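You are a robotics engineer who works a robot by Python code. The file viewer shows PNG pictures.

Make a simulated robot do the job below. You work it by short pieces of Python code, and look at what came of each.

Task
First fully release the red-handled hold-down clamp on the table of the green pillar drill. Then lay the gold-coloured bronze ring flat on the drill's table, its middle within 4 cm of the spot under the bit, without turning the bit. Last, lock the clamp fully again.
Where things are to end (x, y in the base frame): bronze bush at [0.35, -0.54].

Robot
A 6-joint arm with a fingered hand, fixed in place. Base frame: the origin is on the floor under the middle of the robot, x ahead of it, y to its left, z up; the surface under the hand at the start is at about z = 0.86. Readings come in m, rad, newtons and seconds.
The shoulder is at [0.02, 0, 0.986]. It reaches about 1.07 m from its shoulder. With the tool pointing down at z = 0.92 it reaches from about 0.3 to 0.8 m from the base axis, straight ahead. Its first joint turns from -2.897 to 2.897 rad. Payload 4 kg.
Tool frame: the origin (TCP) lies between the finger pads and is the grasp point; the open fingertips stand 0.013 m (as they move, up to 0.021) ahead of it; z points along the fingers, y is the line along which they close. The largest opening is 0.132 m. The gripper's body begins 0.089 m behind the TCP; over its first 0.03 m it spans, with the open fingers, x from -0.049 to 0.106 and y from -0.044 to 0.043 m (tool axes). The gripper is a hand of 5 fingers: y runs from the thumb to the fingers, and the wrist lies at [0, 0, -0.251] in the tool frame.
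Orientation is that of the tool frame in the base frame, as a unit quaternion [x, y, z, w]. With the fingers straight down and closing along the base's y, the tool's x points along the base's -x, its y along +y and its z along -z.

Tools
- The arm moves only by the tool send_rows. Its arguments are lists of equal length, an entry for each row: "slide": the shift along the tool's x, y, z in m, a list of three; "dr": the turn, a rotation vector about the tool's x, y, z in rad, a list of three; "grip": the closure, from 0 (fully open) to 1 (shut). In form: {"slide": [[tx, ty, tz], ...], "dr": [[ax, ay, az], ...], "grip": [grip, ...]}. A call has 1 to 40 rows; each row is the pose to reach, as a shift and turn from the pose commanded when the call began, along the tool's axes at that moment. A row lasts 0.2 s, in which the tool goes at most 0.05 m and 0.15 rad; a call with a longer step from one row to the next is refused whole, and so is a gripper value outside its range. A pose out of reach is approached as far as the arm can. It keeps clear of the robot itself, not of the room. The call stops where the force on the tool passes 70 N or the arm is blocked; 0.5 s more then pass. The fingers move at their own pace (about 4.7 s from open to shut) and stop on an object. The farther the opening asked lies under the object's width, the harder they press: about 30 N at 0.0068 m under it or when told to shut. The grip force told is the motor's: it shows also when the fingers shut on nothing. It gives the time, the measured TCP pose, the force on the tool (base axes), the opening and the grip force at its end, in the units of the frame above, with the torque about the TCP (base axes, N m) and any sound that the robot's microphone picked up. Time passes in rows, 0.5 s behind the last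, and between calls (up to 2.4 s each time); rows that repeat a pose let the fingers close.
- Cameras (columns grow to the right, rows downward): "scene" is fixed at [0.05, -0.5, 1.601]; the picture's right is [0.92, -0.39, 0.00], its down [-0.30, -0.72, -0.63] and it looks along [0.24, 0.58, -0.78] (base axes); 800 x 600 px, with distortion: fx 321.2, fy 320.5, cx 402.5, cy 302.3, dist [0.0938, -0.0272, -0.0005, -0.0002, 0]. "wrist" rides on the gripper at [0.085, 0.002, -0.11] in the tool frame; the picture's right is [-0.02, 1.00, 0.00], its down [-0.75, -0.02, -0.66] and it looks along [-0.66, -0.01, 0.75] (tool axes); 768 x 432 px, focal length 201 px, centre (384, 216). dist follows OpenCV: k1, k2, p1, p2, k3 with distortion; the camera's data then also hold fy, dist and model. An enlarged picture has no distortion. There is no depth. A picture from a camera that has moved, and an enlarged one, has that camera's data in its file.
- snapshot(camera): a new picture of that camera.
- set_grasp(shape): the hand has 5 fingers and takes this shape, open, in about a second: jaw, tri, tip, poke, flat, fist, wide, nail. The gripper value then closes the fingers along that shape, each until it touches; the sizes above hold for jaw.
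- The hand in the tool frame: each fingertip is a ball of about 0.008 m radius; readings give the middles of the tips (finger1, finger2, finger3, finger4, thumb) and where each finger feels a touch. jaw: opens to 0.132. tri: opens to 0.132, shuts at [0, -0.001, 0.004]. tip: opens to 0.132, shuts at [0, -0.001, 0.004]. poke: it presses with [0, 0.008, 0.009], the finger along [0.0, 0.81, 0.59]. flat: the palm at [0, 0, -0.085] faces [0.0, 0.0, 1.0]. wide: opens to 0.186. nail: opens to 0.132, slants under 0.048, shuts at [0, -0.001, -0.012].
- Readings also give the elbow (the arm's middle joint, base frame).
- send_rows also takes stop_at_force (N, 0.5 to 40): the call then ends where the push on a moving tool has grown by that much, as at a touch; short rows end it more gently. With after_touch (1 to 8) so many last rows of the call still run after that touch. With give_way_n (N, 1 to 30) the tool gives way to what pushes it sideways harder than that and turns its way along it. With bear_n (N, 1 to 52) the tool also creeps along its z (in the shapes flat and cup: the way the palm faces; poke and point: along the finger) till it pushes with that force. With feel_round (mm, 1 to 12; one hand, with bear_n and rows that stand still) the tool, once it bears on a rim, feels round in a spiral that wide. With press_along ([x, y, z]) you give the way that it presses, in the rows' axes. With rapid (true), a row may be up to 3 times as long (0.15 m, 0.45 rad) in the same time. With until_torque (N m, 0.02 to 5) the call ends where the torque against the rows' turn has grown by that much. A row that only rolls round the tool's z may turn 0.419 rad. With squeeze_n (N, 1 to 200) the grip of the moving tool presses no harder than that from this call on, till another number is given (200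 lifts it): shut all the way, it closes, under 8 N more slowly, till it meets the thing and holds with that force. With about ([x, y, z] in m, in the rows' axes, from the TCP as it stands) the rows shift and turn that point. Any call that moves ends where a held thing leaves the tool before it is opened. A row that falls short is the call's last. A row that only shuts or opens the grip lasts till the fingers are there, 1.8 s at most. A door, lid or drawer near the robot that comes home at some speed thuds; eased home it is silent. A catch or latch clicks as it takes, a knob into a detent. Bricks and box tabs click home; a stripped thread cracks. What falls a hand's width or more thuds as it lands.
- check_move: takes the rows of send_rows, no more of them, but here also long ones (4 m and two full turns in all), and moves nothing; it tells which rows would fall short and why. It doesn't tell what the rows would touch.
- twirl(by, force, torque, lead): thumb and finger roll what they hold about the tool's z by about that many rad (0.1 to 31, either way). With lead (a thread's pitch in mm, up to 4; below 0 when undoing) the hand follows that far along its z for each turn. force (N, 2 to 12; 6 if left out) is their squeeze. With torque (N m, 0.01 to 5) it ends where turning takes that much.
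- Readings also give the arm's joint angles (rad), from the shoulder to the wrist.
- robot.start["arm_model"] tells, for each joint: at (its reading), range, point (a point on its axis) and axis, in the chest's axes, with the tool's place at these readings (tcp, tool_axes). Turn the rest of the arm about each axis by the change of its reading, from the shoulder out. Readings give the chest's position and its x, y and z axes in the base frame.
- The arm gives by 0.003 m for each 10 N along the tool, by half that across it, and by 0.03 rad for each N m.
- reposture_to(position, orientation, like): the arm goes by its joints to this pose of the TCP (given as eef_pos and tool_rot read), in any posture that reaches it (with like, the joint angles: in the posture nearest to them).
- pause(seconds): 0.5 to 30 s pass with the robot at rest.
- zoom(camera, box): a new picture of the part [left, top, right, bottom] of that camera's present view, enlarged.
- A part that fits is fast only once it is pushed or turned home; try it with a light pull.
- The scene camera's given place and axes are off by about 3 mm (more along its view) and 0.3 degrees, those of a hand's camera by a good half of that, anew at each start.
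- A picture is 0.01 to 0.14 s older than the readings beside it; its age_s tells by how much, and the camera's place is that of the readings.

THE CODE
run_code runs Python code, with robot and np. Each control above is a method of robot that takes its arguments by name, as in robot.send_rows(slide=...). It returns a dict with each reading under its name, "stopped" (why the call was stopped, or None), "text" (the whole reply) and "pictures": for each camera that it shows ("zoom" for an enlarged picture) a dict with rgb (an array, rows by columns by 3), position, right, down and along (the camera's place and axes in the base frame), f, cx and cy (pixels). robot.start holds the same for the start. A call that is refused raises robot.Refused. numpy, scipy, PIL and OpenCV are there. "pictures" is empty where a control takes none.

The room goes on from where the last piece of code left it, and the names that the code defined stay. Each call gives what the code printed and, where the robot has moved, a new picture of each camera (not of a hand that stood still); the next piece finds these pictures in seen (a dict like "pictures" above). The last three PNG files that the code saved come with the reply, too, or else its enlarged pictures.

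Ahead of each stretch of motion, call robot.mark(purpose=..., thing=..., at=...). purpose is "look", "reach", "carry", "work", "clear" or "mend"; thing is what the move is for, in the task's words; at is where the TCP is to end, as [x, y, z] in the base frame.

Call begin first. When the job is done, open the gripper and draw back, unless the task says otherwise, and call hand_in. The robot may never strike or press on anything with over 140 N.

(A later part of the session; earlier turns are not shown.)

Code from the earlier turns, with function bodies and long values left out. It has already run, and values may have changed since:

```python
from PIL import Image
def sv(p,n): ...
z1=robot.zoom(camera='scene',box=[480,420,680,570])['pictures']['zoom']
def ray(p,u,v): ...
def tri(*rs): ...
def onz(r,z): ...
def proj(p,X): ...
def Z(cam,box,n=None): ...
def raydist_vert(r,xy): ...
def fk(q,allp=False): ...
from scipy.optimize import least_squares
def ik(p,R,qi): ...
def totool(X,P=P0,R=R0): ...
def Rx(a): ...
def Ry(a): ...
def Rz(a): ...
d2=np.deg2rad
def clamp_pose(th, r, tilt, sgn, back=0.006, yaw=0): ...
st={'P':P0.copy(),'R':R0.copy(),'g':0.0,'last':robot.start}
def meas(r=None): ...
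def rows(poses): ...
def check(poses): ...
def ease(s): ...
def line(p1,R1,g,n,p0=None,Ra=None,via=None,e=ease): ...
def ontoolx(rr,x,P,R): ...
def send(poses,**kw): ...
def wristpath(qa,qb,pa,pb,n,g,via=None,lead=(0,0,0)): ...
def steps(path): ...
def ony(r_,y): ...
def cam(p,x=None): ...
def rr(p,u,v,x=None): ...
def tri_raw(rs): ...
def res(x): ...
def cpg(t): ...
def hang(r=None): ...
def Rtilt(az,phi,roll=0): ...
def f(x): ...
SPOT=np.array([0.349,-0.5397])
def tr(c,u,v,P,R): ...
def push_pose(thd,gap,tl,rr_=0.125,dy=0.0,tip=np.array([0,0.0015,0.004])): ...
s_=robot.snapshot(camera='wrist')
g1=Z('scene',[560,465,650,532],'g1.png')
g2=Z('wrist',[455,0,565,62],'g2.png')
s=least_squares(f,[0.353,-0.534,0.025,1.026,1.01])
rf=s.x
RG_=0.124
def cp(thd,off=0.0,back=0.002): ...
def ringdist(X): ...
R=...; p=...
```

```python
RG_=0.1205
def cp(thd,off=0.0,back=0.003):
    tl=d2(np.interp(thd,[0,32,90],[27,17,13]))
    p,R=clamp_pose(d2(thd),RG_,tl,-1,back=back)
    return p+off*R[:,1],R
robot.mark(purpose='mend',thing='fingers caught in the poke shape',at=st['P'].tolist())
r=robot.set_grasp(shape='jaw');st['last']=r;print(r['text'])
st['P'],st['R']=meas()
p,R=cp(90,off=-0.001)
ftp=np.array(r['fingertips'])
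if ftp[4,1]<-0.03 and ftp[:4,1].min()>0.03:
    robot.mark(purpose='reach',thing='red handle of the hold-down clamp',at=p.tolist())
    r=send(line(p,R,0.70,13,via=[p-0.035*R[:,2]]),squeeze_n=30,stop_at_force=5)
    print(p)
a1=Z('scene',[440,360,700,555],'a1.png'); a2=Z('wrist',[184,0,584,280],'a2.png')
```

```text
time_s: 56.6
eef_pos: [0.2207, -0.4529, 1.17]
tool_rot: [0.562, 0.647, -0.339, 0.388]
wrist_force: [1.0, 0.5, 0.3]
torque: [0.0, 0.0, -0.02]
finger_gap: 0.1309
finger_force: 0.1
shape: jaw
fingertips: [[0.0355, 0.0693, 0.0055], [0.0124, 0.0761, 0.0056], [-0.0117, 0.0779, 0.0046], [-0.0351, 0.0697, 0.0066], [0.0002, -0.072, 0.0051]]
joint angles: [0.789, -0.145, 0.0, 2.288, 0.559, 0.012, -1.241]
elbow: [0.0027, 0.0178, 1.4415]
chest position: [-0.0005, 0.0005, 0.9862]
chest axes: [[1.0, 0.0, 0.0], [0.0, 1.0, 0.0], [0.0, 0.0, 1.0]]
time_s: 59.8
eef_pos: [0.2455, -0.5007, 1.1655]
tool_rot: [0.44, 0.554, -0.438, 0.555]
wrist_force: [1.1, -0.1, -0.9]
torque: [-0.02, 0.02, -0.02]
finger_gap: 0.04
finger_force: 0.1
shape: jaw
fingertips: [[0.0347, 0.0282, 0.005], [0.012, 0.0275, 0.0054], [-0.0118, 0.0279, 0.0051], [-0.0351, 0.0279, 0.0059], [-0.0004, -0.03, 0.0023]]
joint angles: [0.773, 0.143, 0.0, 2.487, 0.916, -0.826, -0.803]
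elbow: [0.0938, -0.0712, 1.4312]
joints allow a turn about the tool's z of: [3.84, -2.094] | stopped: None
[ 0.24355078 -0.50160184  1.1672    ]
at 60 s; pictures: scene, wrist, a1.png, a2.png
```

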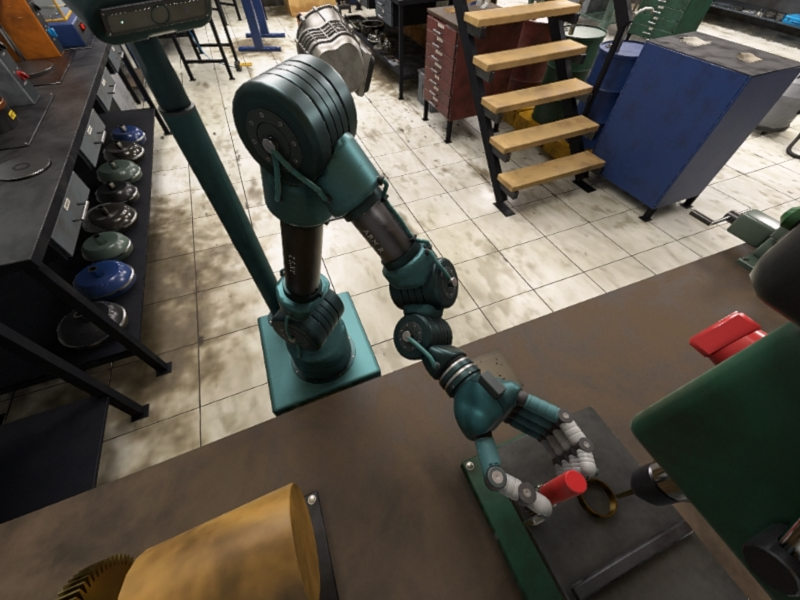

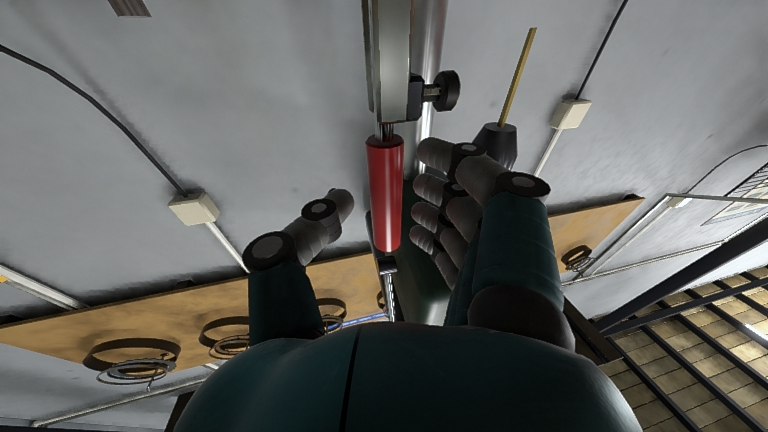

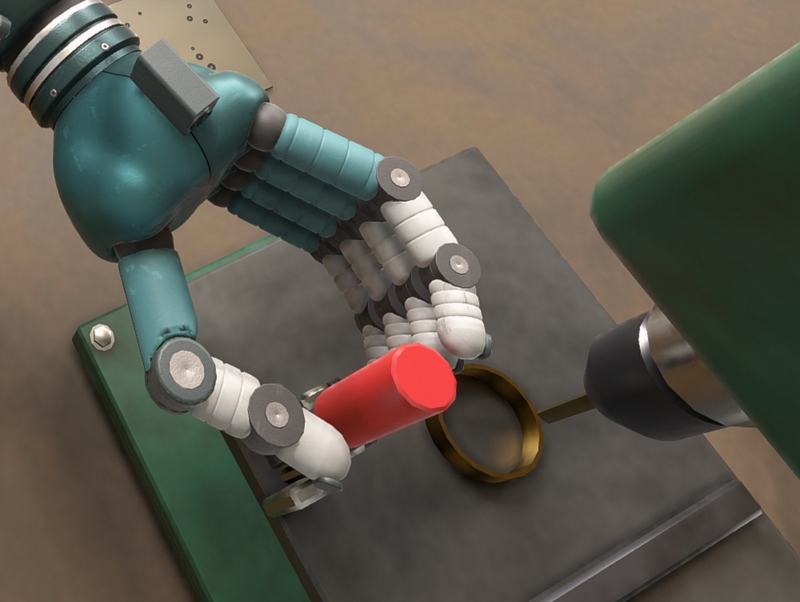

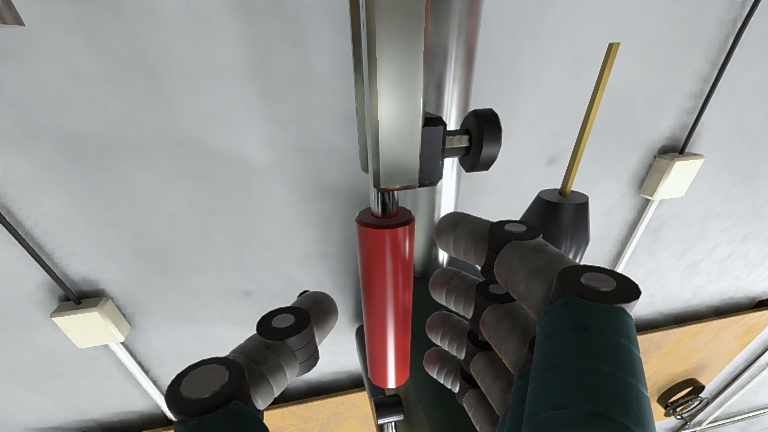

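```python
st['P']=(st['P']+meas()[0])/2
p,R=cp(90,off=-0.001)
r=send([(p,R,1.0)],squeeze_n=200)
if r['finger_force']<20: r=send([(p,R,1.0)]*3)
hang()
f_=np.array(r['fingertips']);cy=(f_[:4,1].mean()+f_[4,1])/2;print(cy)
if r['finger_force']>20 and 0.015<r['finger_gap']<0.024:
    robot.mark(purpose='work',thing='lock the hold-down clamp',at=cp(0)[0].tolist())
    path=[(*cp(t,off=-cy),1.0) for t in np.linspace(88,18,28)]
    r=send(path,stop_at_force=30);hang()
a1=Z('scene',[480,380,700,545],'a1.png'); a2=Z('wrist',[184,20,584,300],'a2.png')
```

```text
time_s: 60.5
eef_pos: [0.2432, -0.5018, 1.1672]
tool_rot: [0.44, 0.553, -0.438, 0.555]
wrist_force: [1.6, 0.1, 0.0]
torque: [-0.01, 0.03, -0.01]
finger_gap: 0.0291
finger_force: 0.1
shape: jaw
fingertips: [[0.0351, 0.0232, 0.0048], [0.012, 0.021, 0.0044], [-0.0119, 0.0211, 0.005], [-0.0356, 0.0222, 0.0048], [0.0001, -0.0247, 0.0027]]
touch: [-, [0.0106, 0.0149, 0.006], [-0.0124, 0.014, 0.0046], -, -]
joint angles: [0.78, 0.14, 0.0, 2.485, 0.906, -0.826, -0.813]
elbow: [0.0935, -0.072, 1.4318]
joints allow a turn about the tool's z of: [3.84, -2.094] | stopped: None
time_s: 61.9
eef_pos: [0.2436, -0.5022, 1.1672]
tool_rot: [0.44, 0.553, -0.438, 0.555]
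wrist_force: [0.9, -2.5, 0.7]
mean force: [-0.11, -0.61, -0.01]
torque: [0.01, 0.0, 0.1]
finger_gap: 0.0178
finger_force: 29.8
shape: jaw
fingertips: [[0.0352, 0.0189, 0.0045], [0.0117, 0.0193, 0.0058], [-0.0121, 0.0189, 0.0049], [-0.0353, 0.0192, 0.0046], [-0.0005, -0.0147, 0.0018]]
touch: [[0.0347, 0.013, 0.0051], [0.0108, 0.0138, 0.0053], [-0.0118, 0.014, 0.0047], [-0.0351, 0.0143, 0.0055], [0.0002, -0.0079, 0.0018]]
joint angles: [0.782, 0.14, 0.0, 2.485, 0.902, -0.829, -0.819]
elbow: [0.0939, -0.0742, 1.4298]
joints allow a turn about the tool's z of: [3.84, -2.094] | stopped: None
angle 89.4 r 0.1208 dy -0.0007 Ftan -0.9 Frad 0.7
0.0021874999999999993
time_s: 68.6
eef_pos: [0.3613, -0.5021, 1.0893]
tool_rot: [0.089, 0.814, -0.559, 0.134]
wrist_force: [5.6, -3.9, 3.2]
torque: [-0.24, -0.06, -0.1]
finger_gap: 0.0171
finger_force: 30.3
shape: jaw
fingertips: [[0.035, 0.0196, 0.0056], [0.0117, 0.0193, 0.0058], [-0.0121, 0.0189, 0.0049], [-0.035, 0.0185, 0.0061], [-0.0007, -0.0142, 0.0025]]
touch: [[0.0354, 0.0136, 0.005], [0.0117, 0.0137, 0.0047], [-0.0103, 0.014, 0.0056], [-0.0351, 0.0139, 0.0046], [0.0007, -0.007, 0.0035]]
joint angles: [0.557, 0.297, 0.0, 2.183, 0.855, -0.264, -2.115]
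elbow: [0.1657, -0.0911, 1.409]
joints allow a turn about the tool's z of: [5.061, -0.873] | stopped: None
angle 18.4 r 0.124 dy -0.0007 Ftan 1.3 Frad 6.3
at 69 s; pictures: scene, wrist, a1.png, a2.png
```

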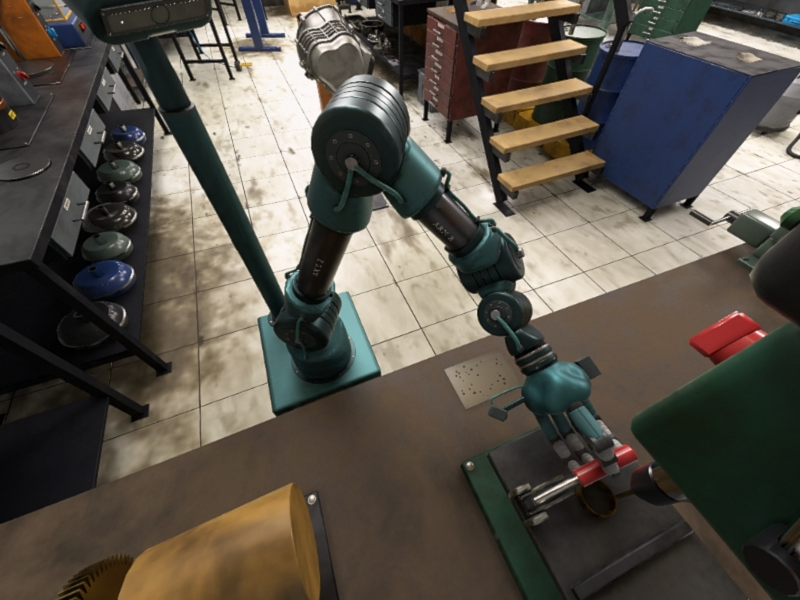

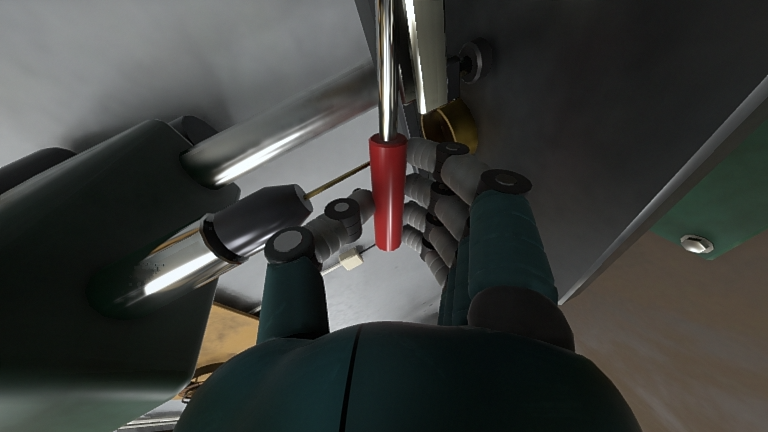

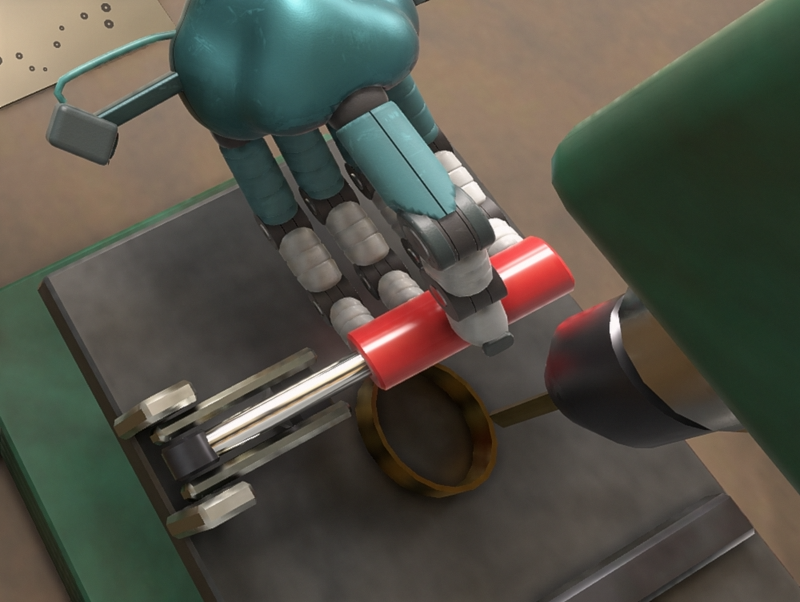

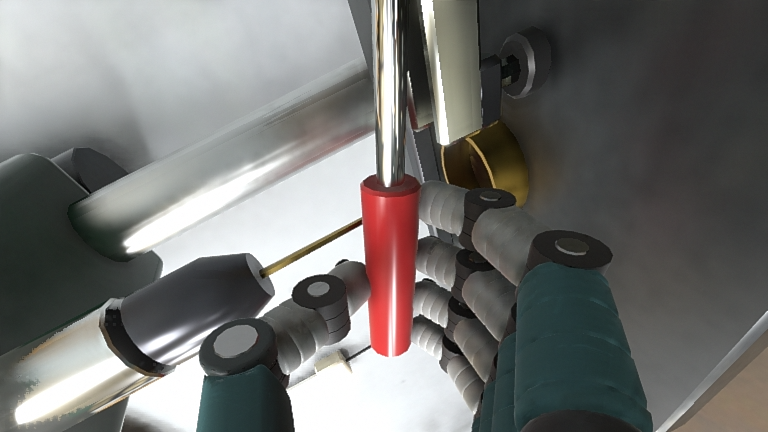

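```python
RG_=0.1222
path=[(*cp(t,off=-cy,back=0.0025),1.0) for t in list(np.linspace(16,-1.5,11))+[-1.5]]
r=send(path,stop_at_force=40);hang()
a1=Z('scene',[480,420,680,570],'a1.png'); a2=Z('wrist',[234,60,574,280],'a2.png')
```

```text
time_s: 71.3
eef_pos: [0.3696, -0.5041, 1.0503]
tool_rot: [-0.005, 0.848, -0.53, -0.006]
wrist_force: [3.5, -2.6, 7.7]
torque: [-0.37, -0.21, -0.03]
finger_gap: 0.0187
finger_force: 29.9
shape: jaw
fingertips: [[0.035, 0.0199, 0.0057], [0.0118, 0.02, 0.0049], [-0.0122, 0.0197, 0.0065], [-0.0352, 0.019, 0.0048], [0.0003, -0.0119, 0.0009]]
touch: [[0.035, 0.0142, 0.0046], [0.0124, 0.0141, 0.0036], [-0.011, 0.0144, 0.0046], [-0.0334, 0.014, 0.004], [0.0001, -0.0071, 0.002]]
joint angles: [0.524, 0.386, 0.0, 2.089, 0.899, -0.08, -2.405]
elbow: [0.2018, -0.106, 1.3893]
joints allow a turn about the tool's z of: [5.411, -0.524]
heard: click | stopped: None
angle -0.6 r 0.1243 dy -0.001 Ftan 7.7 Frad 3.4
at 71 s; pictures: scene, wrist, a1.png, a2.png
```

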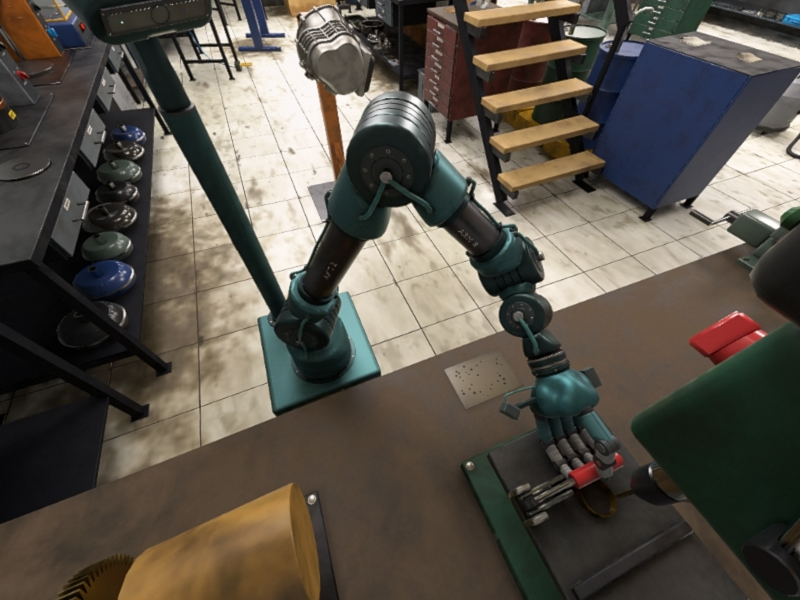

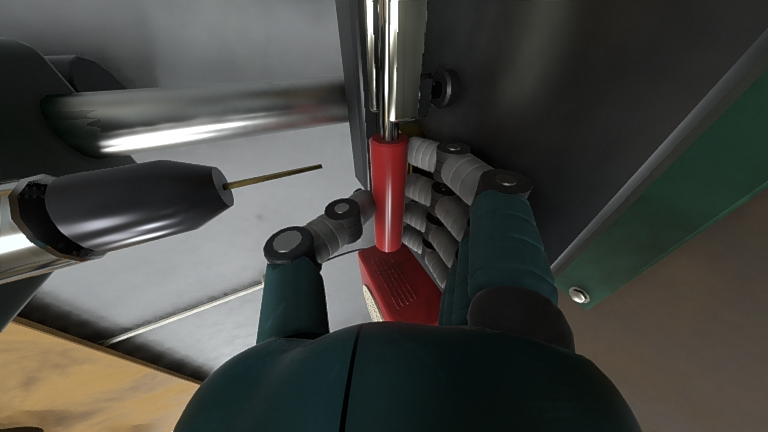

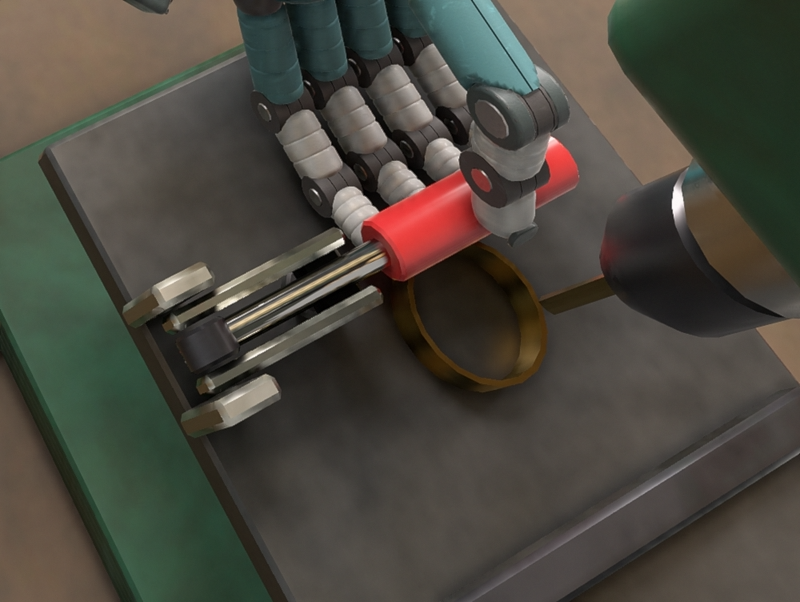

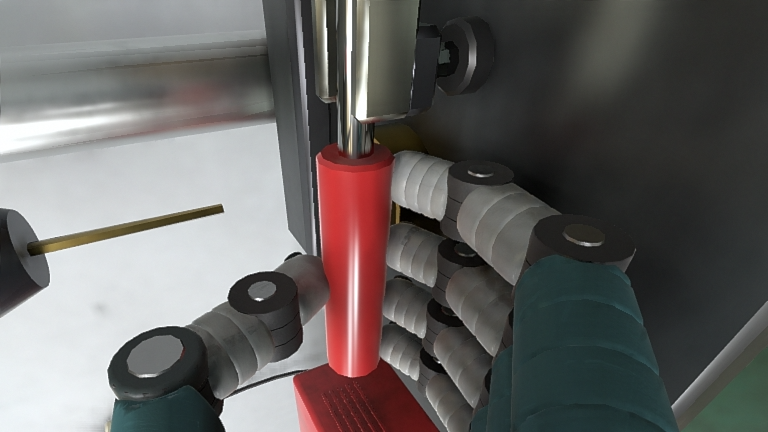

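```python
p,R=cp(0,off=-0.0036,back=0.003)
pend=np.array([0.37,-0.34,1.15])
robot.mark(purpose='clear',thing='red handle of the hold-down clamp',at=pend.tolist())
r=send([(p,R,0.75)]*3)
if r['finger_gap']>0.026:
    path=line(pend,R,0.0,15,via=[p-0.06*R[:,2]+0.002*R[:,1],p-0.12*R[:,2]])
    path=[(a,b,0.75 if i<4 else 0.0) for i,(a,b,g) in enumerate(path)]
    r=send(path)
a1=Z('scene',[480,420,680,570],'a1.png'); a2=Z('wrist',[234,20,574,212],'a2.png')
d=np.abs(a1['rgb'].astype(int)-z1['rgb'].astype(int)).sum(2);Image.fromarray(np.clip(d*2,0,255).astype('uint8')).save('diff.png')
```

```text
time_s: 72.4
eef_pos: [0.3674, -0.5042, 1.0526]
tool_rot: [-0.001, 0.852, -0.524, 0.003]
wrist_force: [-0.5, 0.3, 0.4]
mean force: [0.83, 0.11, -0.81]
torque: [-0.02, 0.0, -0.02]
finger_gap: 0.0311
finger_force: 0.1
shape: jaw
fingertips: [[0.0352, 0.0257, 0.0058], [0.0122, 0.0279, 0.0053], [-0.0123, 0.0265, 0.0064], [-0.0346, 0.0265, 0.0057], [-0.0003, -0.0215, 0.0026]]
joint angles: [0.534, 0.372, 0.0, 2.089, 0.874, -0.073, -2.407]
elbow: [0.193, -0.1031, 1.3925]
joints allow a turn about the tool's z of: [5.411, -0.524] | stopped: None
time_s: 75.9
eef_pos: [0.3677, -0.3391, 1.1509]
tool_rot: [-0.001, 0.852, -0.524, 0.003]
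wrist_force: [-0.6, -0.7, -0.2]
torque: [0.01, 0.0, 0.0]
finger_gap: 0.1303
finger_force: 0.1
shape: jaw
fingertips: [[0.0355, 0.074, 0.005], [0.0119, 0.074, 0.0051], [-0.0118, 0.0741, 0.006], [-0.034, 0.0742, 0.0056], [0.0007, -0.0766, 0.003]]
joint angles: [0.105, 0.127, 0.0, 2.147, 1.178, 0.283, -2.403]
elbow: [0.1189, -0.0114, 1.4339]
joints allow a turn about the tool's z of: [5.411, -0.524] | stopped: None
at 76 s; pictures: scene, wrist, a1.png, a2.png, diff.png
```

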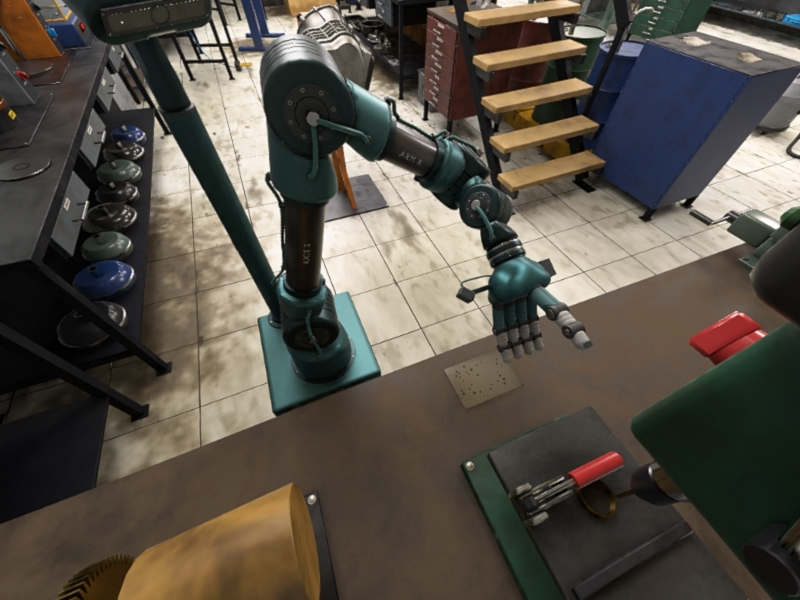

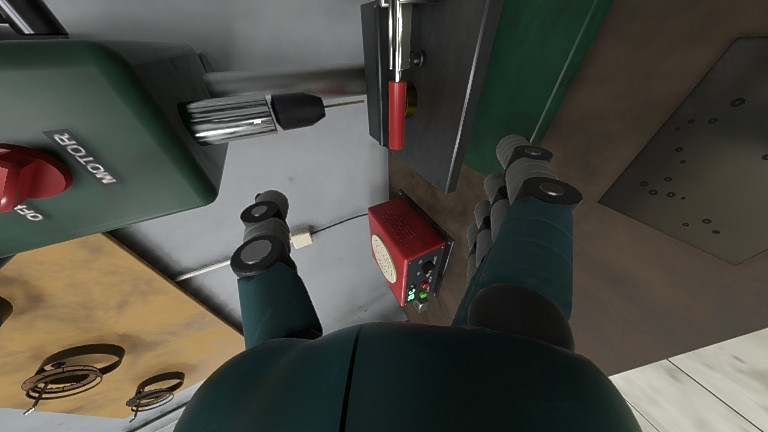

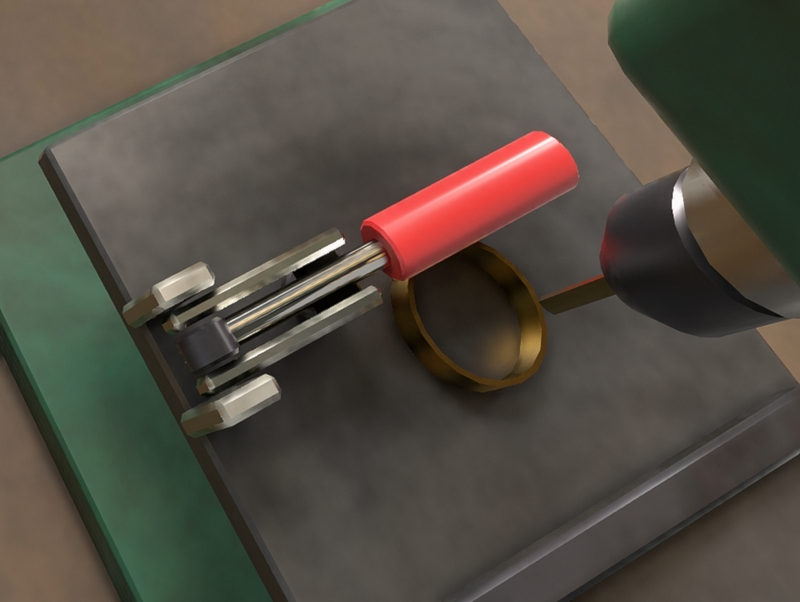

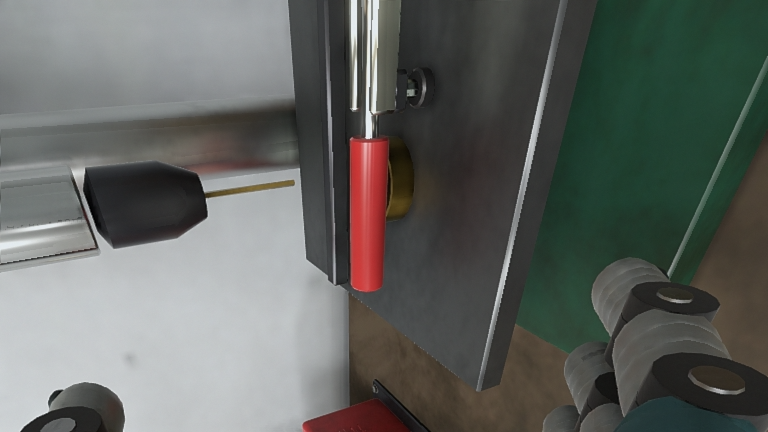

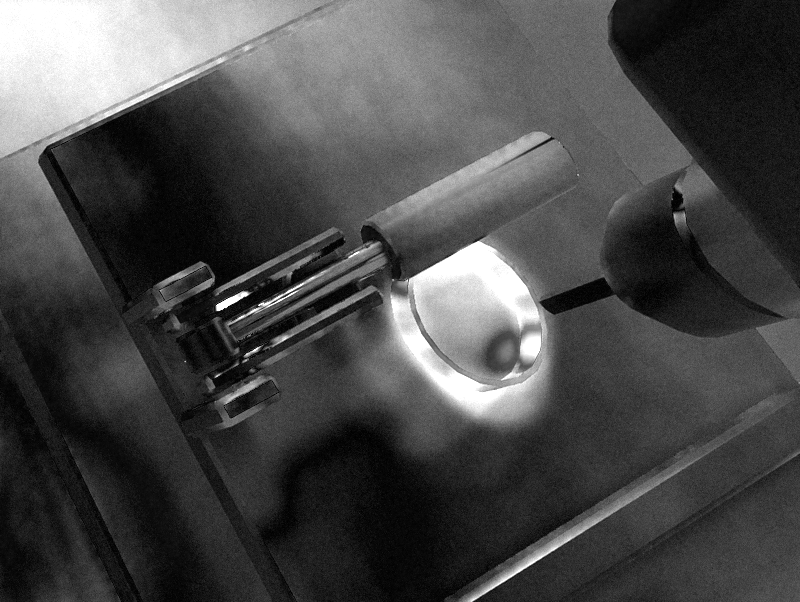

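Request:
hand_in()

```text
Handed in.
```

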